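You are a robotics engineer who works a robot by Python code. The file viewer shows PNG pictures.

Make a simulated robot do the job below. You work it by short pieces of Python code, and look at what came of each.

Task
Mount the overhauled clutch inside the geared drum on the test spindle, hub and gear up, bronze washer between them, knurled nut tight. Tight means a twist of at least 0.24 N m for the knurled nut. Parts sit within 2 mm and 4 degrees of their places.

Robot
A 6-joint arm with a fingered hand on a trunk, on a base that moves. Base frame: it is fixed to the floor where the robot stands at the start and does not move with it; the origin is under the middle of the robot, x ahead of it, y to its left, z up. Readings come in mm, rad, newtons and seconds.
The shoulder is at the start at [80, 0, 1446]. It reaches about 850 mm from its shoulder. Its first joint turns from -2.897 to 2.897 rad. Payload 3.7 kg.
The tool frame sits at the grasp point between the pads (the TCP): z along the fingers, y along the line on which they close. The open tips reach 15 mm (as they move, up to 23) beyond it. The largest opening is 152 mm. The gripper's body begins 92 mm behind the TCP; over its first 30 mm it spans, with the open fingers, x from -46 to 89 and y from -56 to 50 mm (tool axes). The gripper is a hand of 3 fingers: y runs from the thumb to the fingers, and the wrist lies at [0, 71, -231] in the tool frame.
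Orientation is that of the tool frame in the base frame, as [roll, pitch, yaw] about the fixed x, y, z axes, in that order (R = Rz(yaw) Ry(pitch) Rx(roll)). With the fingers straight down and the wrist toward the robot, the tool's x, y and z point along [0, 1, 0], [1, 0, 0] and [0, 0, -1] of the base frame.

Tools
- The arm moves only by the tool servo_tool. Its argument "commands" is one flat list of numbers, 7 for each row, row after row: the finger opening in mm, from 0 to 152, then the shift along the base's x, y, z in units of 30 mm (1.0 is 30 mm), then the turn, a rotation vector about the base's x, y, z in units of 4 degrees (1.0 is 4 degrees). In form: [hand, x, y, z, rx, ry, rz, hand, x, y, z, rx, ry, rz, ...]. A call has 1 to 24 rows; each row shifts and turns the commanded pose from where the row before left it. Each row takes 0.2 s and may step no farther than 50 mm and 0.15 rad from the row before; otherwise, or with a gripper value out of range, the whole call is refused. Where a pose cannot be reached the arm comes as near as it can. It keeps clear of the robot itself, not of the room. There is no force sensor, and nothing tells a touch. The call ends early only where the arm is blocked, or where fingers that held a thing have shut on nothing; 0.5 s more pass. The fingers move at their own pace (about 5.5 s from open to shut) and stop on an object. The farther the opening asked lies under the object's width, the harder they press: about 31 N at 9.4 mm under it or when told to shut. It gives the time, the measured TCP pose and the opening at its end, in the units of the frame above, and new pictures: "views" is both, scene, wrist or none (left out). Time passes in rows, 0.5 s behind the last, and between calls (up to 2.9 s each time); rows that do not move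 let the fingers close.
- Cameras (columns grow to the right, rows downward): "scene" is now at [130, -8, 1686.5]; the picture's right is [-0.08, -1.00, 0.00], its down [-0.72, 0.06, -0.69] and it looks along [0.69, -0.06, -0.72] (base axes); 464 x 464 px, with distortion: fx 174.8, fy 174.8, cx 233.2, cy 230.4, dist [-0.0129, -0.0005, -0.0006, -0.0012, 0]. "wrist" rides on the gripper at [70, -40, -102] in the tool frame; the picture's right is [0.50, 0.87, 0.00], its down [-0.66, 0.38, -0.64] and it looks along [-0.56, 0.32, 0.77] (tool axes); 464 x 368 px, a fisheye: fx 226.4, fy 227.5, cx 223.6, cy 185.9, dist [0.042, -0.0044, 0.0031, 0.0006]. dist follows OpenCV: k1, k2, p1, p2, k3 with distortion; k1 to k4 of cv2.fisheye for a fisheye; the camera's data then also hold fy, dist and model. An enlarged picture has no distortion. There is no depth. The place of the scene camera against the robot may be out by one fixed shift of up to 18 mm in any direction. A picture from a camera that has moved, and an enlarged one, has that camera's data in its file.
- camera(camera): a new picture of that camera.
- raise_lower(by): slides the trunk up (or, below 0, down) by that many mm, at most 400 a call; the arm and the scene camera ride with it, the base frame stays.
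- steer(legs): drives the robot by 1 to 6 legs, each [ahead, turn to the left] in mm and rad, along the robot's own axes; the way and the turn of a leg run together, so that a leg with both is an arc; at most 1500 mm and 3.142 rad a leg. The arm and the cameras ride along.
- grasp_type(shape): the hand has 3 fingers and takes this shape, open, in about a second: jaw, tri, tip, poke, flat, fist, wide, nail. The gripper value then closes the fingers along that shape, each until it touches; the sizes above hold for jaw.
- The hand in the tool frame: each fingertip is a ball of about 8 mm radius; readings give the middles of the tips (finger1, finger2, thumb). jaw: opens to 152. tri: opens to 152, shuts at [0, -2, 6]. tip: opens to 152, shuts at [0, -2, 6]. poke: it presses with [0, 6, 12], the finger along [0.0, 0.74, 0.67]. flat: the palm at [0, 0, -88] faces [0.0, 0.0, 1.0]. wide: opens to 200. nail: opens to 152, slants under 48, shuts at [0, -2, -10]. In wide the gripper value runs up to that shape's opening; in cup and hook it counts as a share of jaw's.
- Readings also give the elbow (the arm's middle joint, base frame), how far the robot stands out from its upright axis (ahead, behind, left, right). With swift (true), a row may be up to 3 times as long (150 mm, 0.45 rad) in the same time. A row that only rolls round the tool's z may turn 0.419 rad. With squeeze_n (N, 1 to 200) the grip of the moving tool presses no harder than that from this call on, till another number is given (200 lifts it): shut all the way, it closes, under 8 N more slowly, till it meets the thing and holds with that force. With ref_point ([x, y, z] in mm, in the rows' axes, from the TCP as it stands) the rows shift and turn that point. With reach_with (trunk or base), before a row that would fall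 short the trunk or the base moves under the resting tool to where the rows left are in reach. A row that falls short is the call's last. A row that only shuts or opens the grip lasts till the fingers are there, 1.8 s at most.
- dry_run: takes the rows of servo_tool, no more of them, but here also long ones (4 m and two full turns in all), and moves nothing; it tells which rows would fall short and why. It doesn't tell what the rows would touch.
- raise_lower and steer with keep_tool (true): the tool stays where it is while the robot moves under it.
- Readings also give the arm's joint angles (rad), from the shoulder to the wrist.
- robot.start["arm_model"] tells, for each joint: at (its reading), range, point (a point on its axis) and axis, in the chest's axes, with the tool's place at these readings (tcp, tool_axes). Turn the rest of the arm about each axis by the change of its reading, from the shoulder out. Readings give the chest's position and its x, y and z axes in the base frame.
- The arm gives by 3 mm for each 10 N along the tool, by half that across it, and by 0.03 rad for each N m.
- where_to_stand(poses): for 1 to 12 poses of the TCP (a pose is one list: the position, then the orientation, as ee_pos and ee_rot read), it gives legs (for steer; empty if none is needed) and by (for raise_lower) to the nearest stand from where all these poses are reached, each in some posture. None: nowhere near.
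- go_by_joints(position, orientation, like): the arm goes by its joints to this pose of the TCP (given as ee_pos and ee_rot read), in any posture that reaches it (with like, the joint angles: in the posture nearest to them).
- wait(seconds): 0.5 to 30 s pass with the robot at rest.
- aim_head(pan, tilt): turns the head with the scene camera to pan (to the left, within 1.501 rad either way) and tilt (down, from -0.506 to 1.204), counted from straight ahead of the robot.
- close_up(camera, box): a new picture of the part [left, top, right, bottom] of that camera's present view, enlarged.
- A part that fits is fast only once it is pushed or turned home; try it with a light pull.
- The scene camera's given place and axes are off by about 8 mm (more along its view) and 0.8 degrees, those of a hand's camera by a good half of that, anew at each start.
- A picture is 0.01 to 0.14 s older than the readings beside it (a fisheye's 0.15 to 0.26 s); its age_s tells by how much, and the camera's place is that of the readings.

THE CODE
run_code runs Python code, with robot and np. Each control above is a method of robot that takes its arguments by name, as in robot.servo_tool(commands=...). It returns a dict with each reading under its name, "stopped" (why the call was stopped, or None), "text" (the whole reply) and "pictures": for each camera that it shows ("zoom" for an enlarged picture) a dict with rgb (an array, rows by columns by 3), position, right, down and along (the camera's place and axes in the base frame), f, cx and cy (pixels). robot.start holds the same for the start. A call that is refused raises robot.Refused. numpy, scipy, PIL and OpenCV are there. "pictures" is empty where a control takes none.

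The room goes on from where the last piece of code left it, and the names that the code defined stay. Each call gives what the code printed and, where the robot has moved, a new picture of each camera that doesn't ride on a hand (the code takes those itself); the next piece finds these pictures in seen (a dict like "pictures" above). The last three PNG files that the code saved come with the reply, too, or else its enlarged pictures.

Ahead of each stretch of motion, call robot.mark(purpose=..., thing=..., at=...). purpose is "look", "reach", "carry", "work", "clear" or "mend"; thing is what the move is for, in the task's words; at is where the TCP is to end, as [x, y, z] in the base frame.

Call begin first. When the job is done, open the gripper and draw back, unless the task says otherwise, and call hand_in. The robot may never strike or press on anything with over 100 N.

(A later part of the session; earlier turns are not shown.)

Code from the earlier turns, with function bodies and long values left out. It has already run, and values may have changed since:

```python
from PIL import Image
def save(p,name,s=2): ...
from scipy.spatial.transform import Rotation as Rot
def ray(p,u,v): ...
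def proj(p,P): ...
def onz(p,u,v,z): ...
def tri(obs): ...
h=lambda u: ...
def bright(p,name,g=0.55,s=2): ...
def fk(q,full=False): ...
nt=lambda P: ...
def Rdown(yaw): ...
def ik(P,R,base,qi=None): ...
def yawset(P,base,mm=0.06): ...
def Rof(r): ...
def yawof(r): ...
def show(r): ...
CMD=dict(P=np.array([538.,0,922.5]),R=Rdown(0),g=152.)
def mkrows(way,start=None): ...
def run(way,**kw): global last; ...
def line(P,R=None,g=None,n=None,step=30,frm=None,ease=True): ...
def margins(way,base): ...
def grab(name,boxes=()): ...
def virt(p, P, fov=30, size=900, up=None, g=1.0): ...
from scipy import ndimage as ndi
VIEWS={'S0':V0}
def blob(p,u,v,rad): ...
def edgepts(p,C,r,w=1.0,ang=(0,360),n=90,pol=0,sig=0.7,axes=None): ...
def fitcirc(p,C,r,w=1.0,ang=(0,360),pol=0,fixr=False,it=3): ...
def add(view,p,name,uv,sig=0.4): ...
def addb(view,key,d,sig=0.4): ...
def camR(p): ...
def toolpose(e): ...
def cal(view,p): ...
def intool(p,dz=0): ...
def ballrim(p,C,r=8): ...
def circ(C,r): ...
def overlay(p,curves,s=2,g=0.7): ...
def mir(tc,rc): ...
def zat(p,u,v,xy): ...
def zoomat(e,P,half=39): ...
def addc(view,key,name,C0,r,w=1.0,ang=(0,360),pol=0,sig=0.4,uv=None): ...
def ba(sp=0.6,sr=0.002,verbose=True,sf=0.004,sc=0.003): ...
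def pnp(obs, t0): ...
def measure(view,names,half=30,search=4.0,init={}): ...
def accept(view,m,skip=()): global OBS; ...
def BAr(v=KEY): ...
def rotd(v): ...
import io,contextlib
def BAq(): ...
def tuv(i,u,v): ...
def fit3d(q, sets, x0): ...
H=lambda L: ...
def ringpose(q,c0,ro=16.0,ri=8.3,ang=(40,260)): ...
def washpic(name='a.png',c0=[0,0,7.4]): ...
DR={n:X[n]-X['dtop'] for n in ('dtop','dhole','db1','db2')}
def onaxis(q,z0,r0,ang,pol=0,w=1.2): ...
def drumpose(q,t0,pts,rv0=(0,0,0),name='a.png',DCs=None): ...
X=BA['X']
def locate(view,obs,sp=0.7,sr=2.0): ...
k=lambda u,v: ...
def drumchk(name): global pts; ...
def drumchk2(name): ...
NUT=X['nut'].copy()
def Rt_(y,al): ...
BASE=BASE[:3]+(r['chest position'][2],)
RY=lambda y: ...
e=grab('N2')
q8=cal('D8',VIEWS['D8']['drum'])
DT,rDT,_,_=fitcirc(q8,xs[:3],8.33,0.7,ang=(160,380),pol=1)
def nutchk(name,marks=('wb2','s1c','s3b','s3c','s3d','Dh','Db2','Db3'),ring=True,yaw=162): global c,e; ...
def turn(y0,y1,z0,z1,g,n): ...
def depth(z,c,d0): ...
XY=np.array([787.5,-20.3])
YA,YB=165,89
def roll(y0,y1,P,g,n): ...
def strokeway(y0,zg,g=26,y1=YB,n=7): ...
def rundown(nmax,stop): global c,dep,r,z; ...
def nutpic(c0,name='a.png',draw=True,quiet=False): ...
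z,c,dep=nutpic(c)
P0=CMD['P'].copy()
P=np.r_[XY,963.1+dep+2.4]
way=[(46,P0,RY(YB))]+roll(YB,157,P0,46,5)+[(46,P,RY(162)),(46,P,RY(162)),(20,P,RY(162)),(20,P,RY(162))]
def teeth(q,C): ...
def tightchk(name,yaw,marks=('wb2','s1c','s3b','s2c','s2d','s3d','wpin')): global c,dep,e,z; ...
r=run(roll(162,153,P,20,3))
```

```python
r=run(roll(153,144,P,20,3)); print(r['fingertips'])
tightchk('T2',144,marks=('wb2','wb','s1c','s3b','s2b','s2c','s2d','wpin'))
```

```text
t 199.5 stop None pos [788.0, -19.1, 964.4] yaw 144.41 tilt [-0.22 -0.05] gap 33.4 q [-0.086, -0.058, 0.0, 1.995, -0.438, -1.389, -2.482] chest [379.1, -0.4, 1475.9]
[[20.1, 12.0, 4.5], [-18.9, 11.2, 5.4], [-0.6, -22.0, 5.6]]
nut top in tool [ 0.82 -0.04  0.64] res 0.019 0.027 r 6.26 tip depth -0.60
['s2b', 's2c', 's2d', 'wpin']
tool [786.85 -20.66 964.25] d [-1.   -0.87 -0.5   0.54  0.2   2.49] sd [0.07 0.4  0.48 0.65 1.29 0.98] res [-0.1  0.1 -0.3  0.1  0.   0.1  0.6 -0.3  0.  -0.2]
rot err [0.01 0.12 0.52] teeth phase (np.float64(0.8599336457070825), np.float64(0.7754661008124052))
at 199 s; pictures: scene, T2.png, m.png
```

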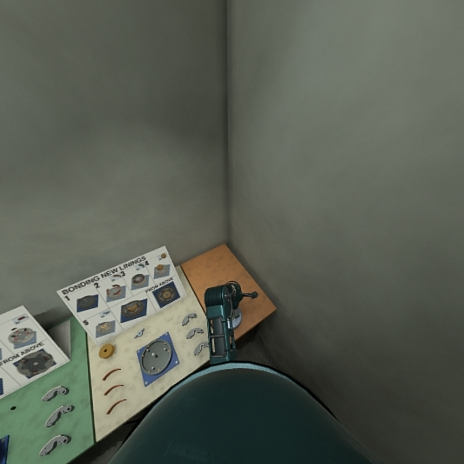

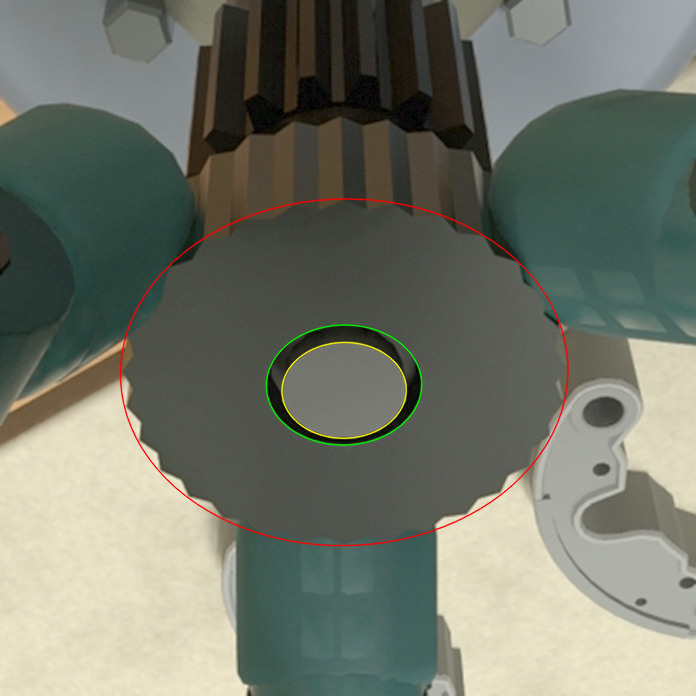

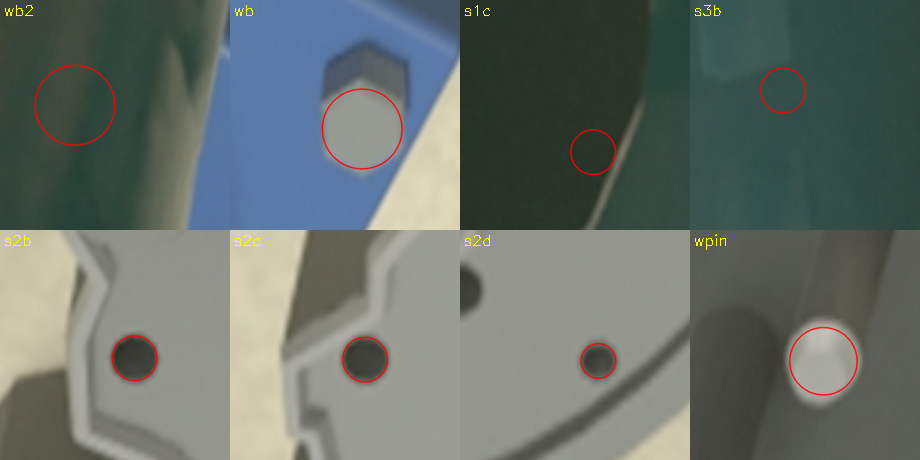

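```python
r=run(roll(144,139,P,20,2))
MK=('wb','s2b','s2c','s2d','wpin')
tightchk('T3',139,marks=MK)
robot.mark(purpose='clear',thing='knurled nut',at=[787,-20,1040])
r=run([(56,P,RY(139))])
tightchk('T4',139,marks=MK)
```

```text
t 201.1 stop None pos [788.1, -20.2, 965.0] yaw 139.59 tilt [-0.06 -0.02] gap 33.4 q [-0.099, -0.045, 0.0, 1.983, -0.485, -1.429, -2.398] chest [379.5, -0.6, 1475.8]
nut top in tool [0.69 0.08 0.76] res 0.022 0.034 r 6.26 tip depth -0.58
['wb', 's2b', 's2c', 's2d', 'wpin']
tool [786.84 -20.9  964.43] d [-0.5  -0.04 -0.52  0.67 -2.02  0.5 ] sd [0.08 0.36 0.44 0.58 1.28 0.86] res [ 0.1 -0.3 -0.2  0.5 -0.4  0.4 -0.3  0.2  0.8 -0.7  0.2 -0.2]
rot err [0.06 0.05 0.58] teeth phase (np.float64(9.812434893197189), np.float64(0.7938573285012134))
t 203.1 stop None pos [787.1, -20.5, 964.9] yaw 138.79 tilt [-0.11  0.02] gap 55.7 q [-0.101, -0.044, 0.0, 1.981, -0.492, -1.436, -2.384] chest [378.9, -0.3, 1475.8]
nut top in tool [ 0.28 -0.58  1.51] res 0.021 0.019 r 6.26 tip depth -0.46
['wb', 's2b', 's2c', 's2d', 'wpin']
tool [786.14 -20.3  964.71] d [-0.88  0.41 -0.16  0.53 -1.62  1.1 ] sd [0.09 0.35 0.44 0.58 1.26 0.86] res [ 0.2  0.3 -0.   0.4 -0.6 -0.2  0.1  0.4  0.3 -0.9  0.1 -0.1]
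rot err [ 0.08  0.06 -0.21] teeth phase (np.float64(10.773432004507267), np.float64(0.7545608484339212))
at 203 s; pictures: scene, T3.png, T4.png, m.png
```

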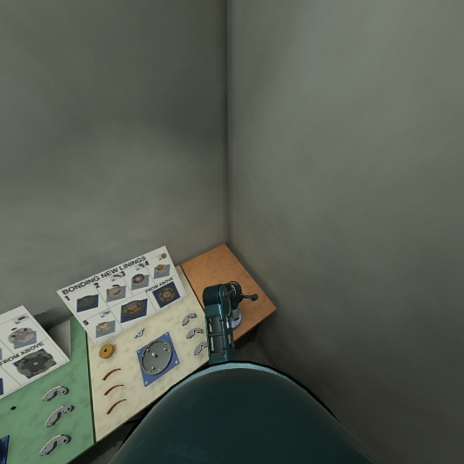

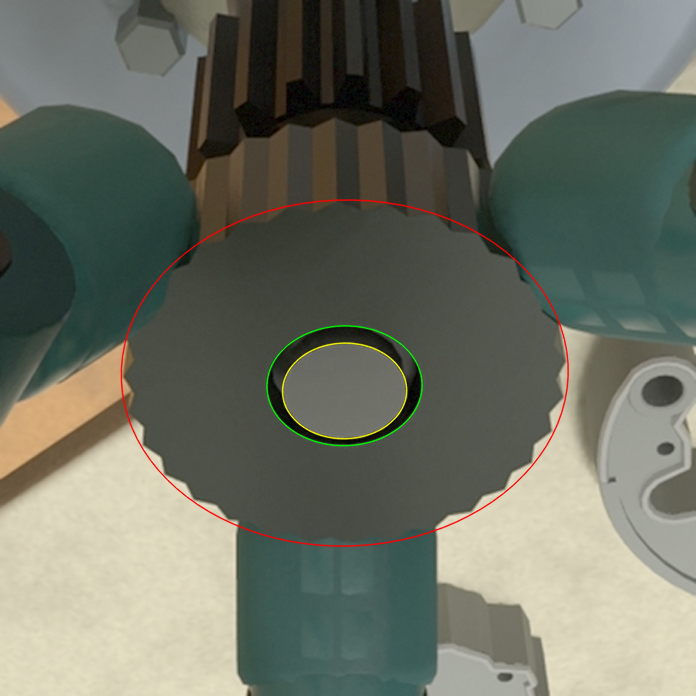

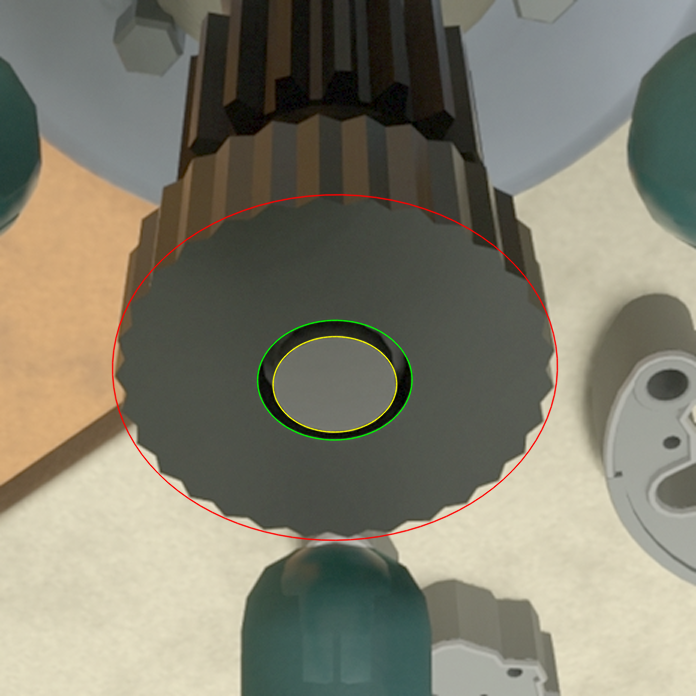

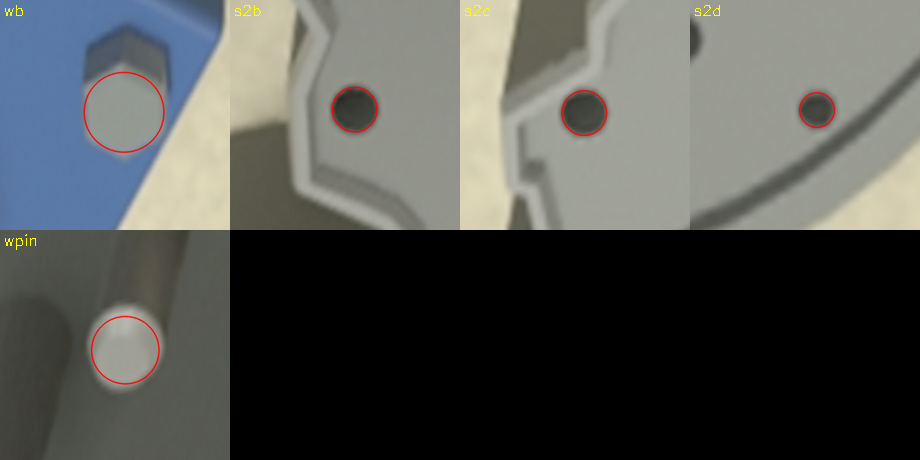

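```python
P0=CMD['P'].copy(); End=np.array([765,-125,1022]); way=[]
for a,zz in [(0,973),(0,988),(0.06,1003),(0.25,1014),(0.52,1020),(0.78,1022),(0.94,1022),(1,1022)]:
    way.append((80,np.r_[P0[:2]+a*(End-P0)[:2],zz],RY(139-4*a)))
print(margins(way,BASE),nt(End)); d=robot.dry_run(commands=mkrows(way)); print(d['text'])
assert 'every row is in reach' in d['text']
robot.mark(purpose='clear',thing='knurled nut',at=[765,-125,1022])
r=run(way)
e=grab('F'); VIEWS['F']=e; save(e['w'],'a.png',s=1.6)
e['st']=zoomat(e,[786.4,-20.4,900],70); bright(e['st'],'b.png',g=0.6)
zf_=robot.close_up(camera='scene', box=[100,240,280,380])['pictures']['zoom']; bright(zf_,'c.png',g=0.75)
# table height near the nut's old place, from the top's mottling in two views
qa=cal('B2',VIEWS['B2']['nut']); qb=cal('B1',VIEWS['B1']['nut'])
gx,gy=np.meshgrid(np.arange(1015,1075,0.7),np.arange(-105,-72,0.7))
def patch(q,zz):
    uv=proj(q,np.stack([gx.ravel(),gy.ravel(),np.full(gx.size,zz)],1)); im=np.asarray(q['rgb']).astype(float)
    p=ndi.map_coordinates(im[...,0],[uv[:,1],uv[:,0]],order=1,mode='nearest').reshape(gx.shape); p=ndi.gaussian_filter(p,1.5)-ndi.gaussian_filter(p,7); return p.ravel()
print([(zz,round(np.corrcoef(patch(qa,zz),patch(qb,zz))[0,1],3)) for zz in np.arange(794,800.1,0.5).tolist()])
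```

```text
[0.53 0.48 0.44 0.42 0.39 0.33 0.29 0.27] (15, -475)
every row is in reach
fingertips at the last pose, as now bent (base frame): [[729.0, -134.0, 1015.0], [774.0, -90.0, 1015.0], [789.0, -150.0, 1016.0]]
t 204.9 stop None pos [762.9, -126.0, 1021.5] yaw 134.95 tilt [-0.39  0.31] gap 79.2 q [0.284, -0.012, 0.0, 2.18, -0.309, -1.541, -2.735] chest [379.0, -0.6, 1475.8]
[(794.0, np.float64(0.415)), (794.5, np.float64(0.485)), (795.0, np.float64(0.564)), (795.5, np.float64(0.622)), (796.0, np.float64(0.645)), (796.5, np.float64(0.664)), (797.0, np.float64(0.695)), (797.5, np.float64(0.723)), (798.0, np.float64(0.74)), (798.5, np.float64(0.749)), (799.0, np.float64(0.75)), (799.5, np.float64(0.745)), (800.0, np.float64(0.73))]
at 205 s; pictures: scene, a.png, b.png, c.png
```

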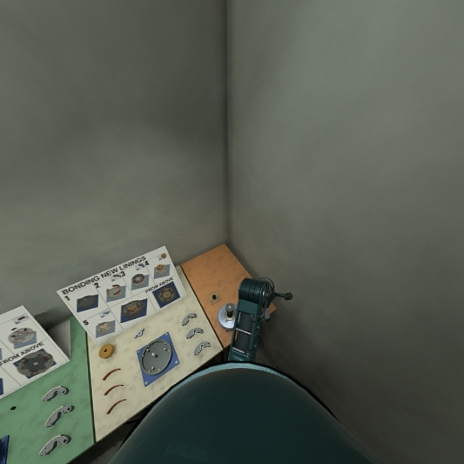

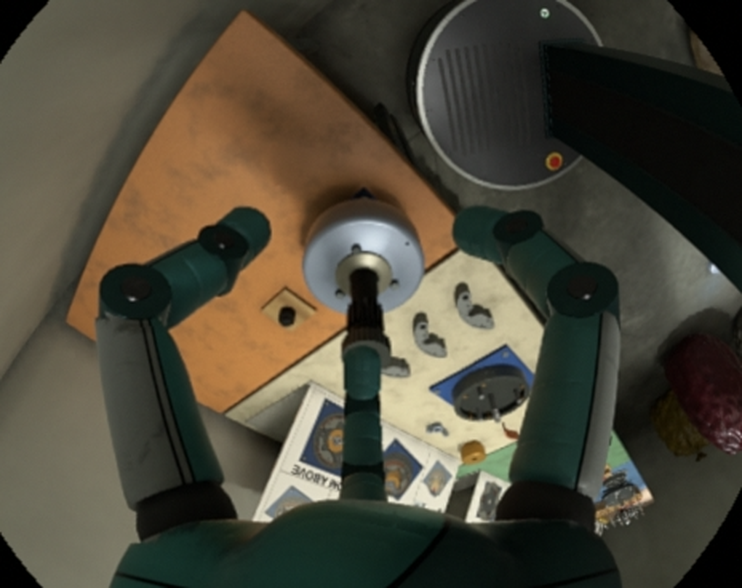

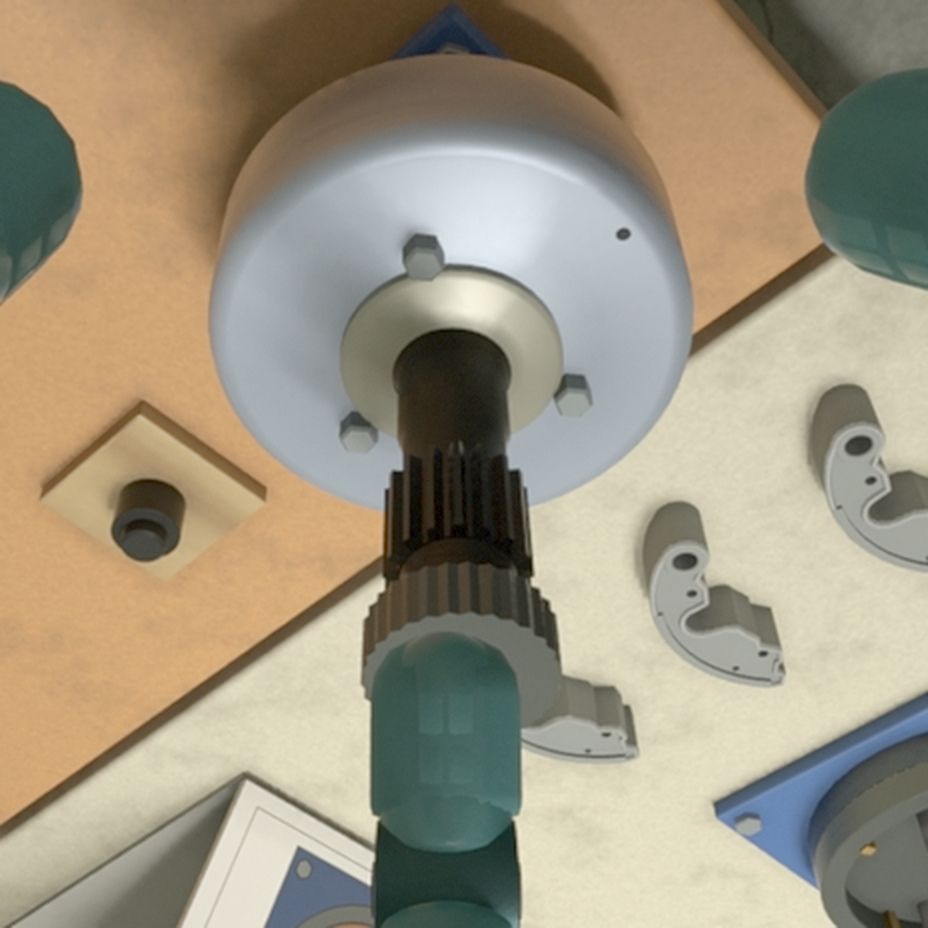

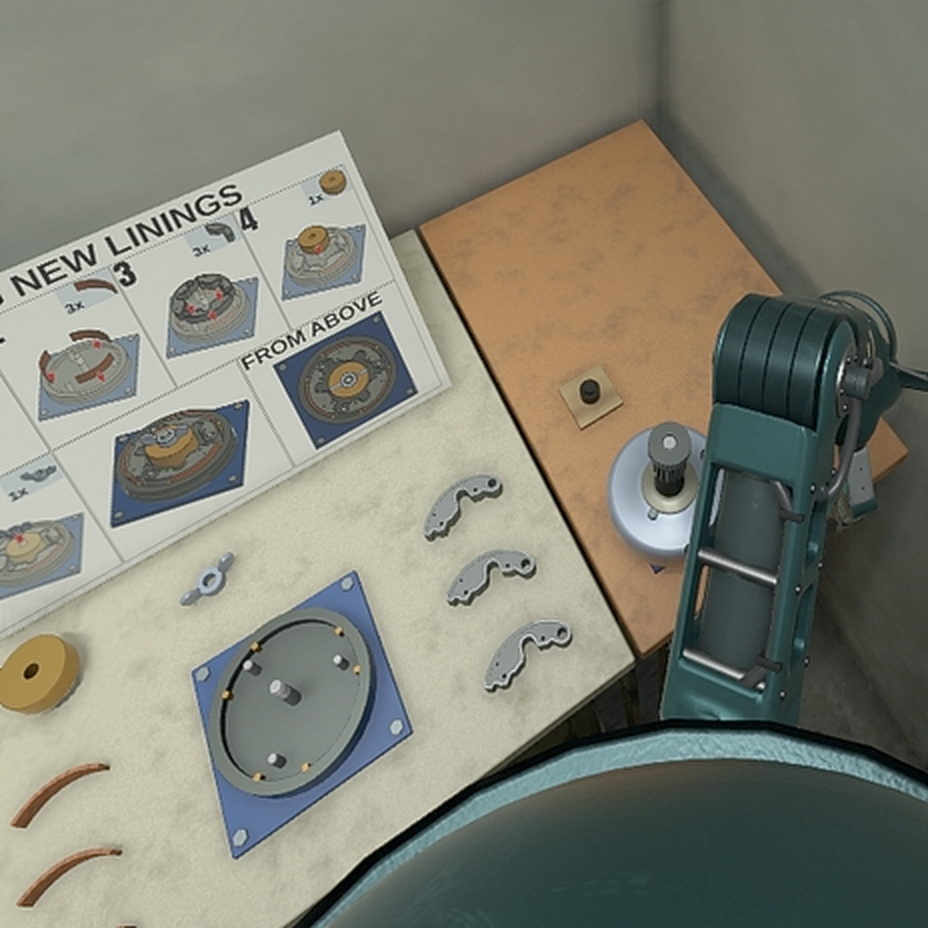

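```python
m=measure('F',['wb','s1b','s2b','s2c','s2d','s3c','s3d','Dh'],search=6)
obs=[(m[n][0],X[n],m[n][1],0.7) for n in m if n!='Dh']+[(e['st'],X[n],(h(u),h(v)),0.8) for n,(u,v) in dict(kFR=(140,411),kBR=(41,498),kFL=(265,501),kBL=(164,582)).items()]
locate('F',obs); q=cal('F',e['st'])
pp=dict(dhole=blob(q,623,234,7),db1=(h(423),h(264)),db2=(h(573),h(401)),db3=(h(358),h(437)))
t,rv,rs=pnp([(q,DR[n],uv,0.5) for n,uv in pp.items()]+[(q8,DR['dtop'],proj(q8,DT)[0],0.5)],[786.5,-20,945.7]); print('drum',t,rv,rs)
q1=cal('W1',VIEWS['W1']['washer']); A=onz(q1,h(581),h(64),X['kFR'][2]); print('block top',A,'table',zat(q1,h(573),h(42),A))
qc=cal('C1',VIEWS['C1']['washer']); A=onz(qc,h(567),h(138),X['kFR'][2]); print(zat(qc,h(555),h(84),A))
print('nut top',X['top'][2]+dep,'nut top on table',NUT[2])
```

```text
tool [ 762.99 -122.99 1022.17] d [-0.05  3.15  0.84  0.72 -1.37  0.75] sd [0.44 0.43 0.47 1.21 1.38 0.97] res [-0.1 -0.4  0.8  0.5  0.1  0.1 -0.2 -0.4 -0.1  0.  -0.4 -0.5 -0.4 -0.
  0.4  2.  -0.3  1.9  0.5  0.8  0.2 -0.9]
drum [786.63 -19.35 945.12] [-0.44 -0.06 -1.27] [-0.3 -0.5  1.8  0.3  0.5 -0.8 -1.3  1.  -0.4 -0.1]
block top [890.11  19.6  804.54] table [890.39  19.7  797.77]
[890.39  19.87 797.2 ]
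nut top 962.6378262582252 nut top on table 813.4650836154262
at 205 s; pictures: m.png
```

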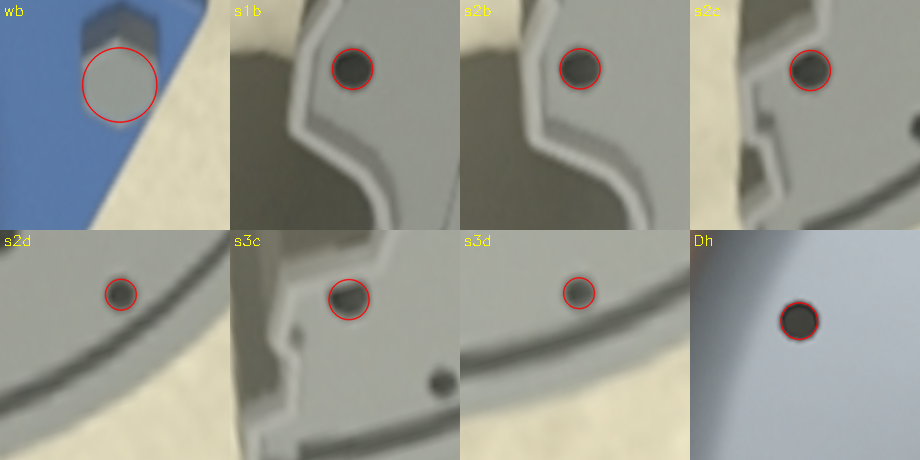

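Request:
hand_in()

```text
Handed in.
```

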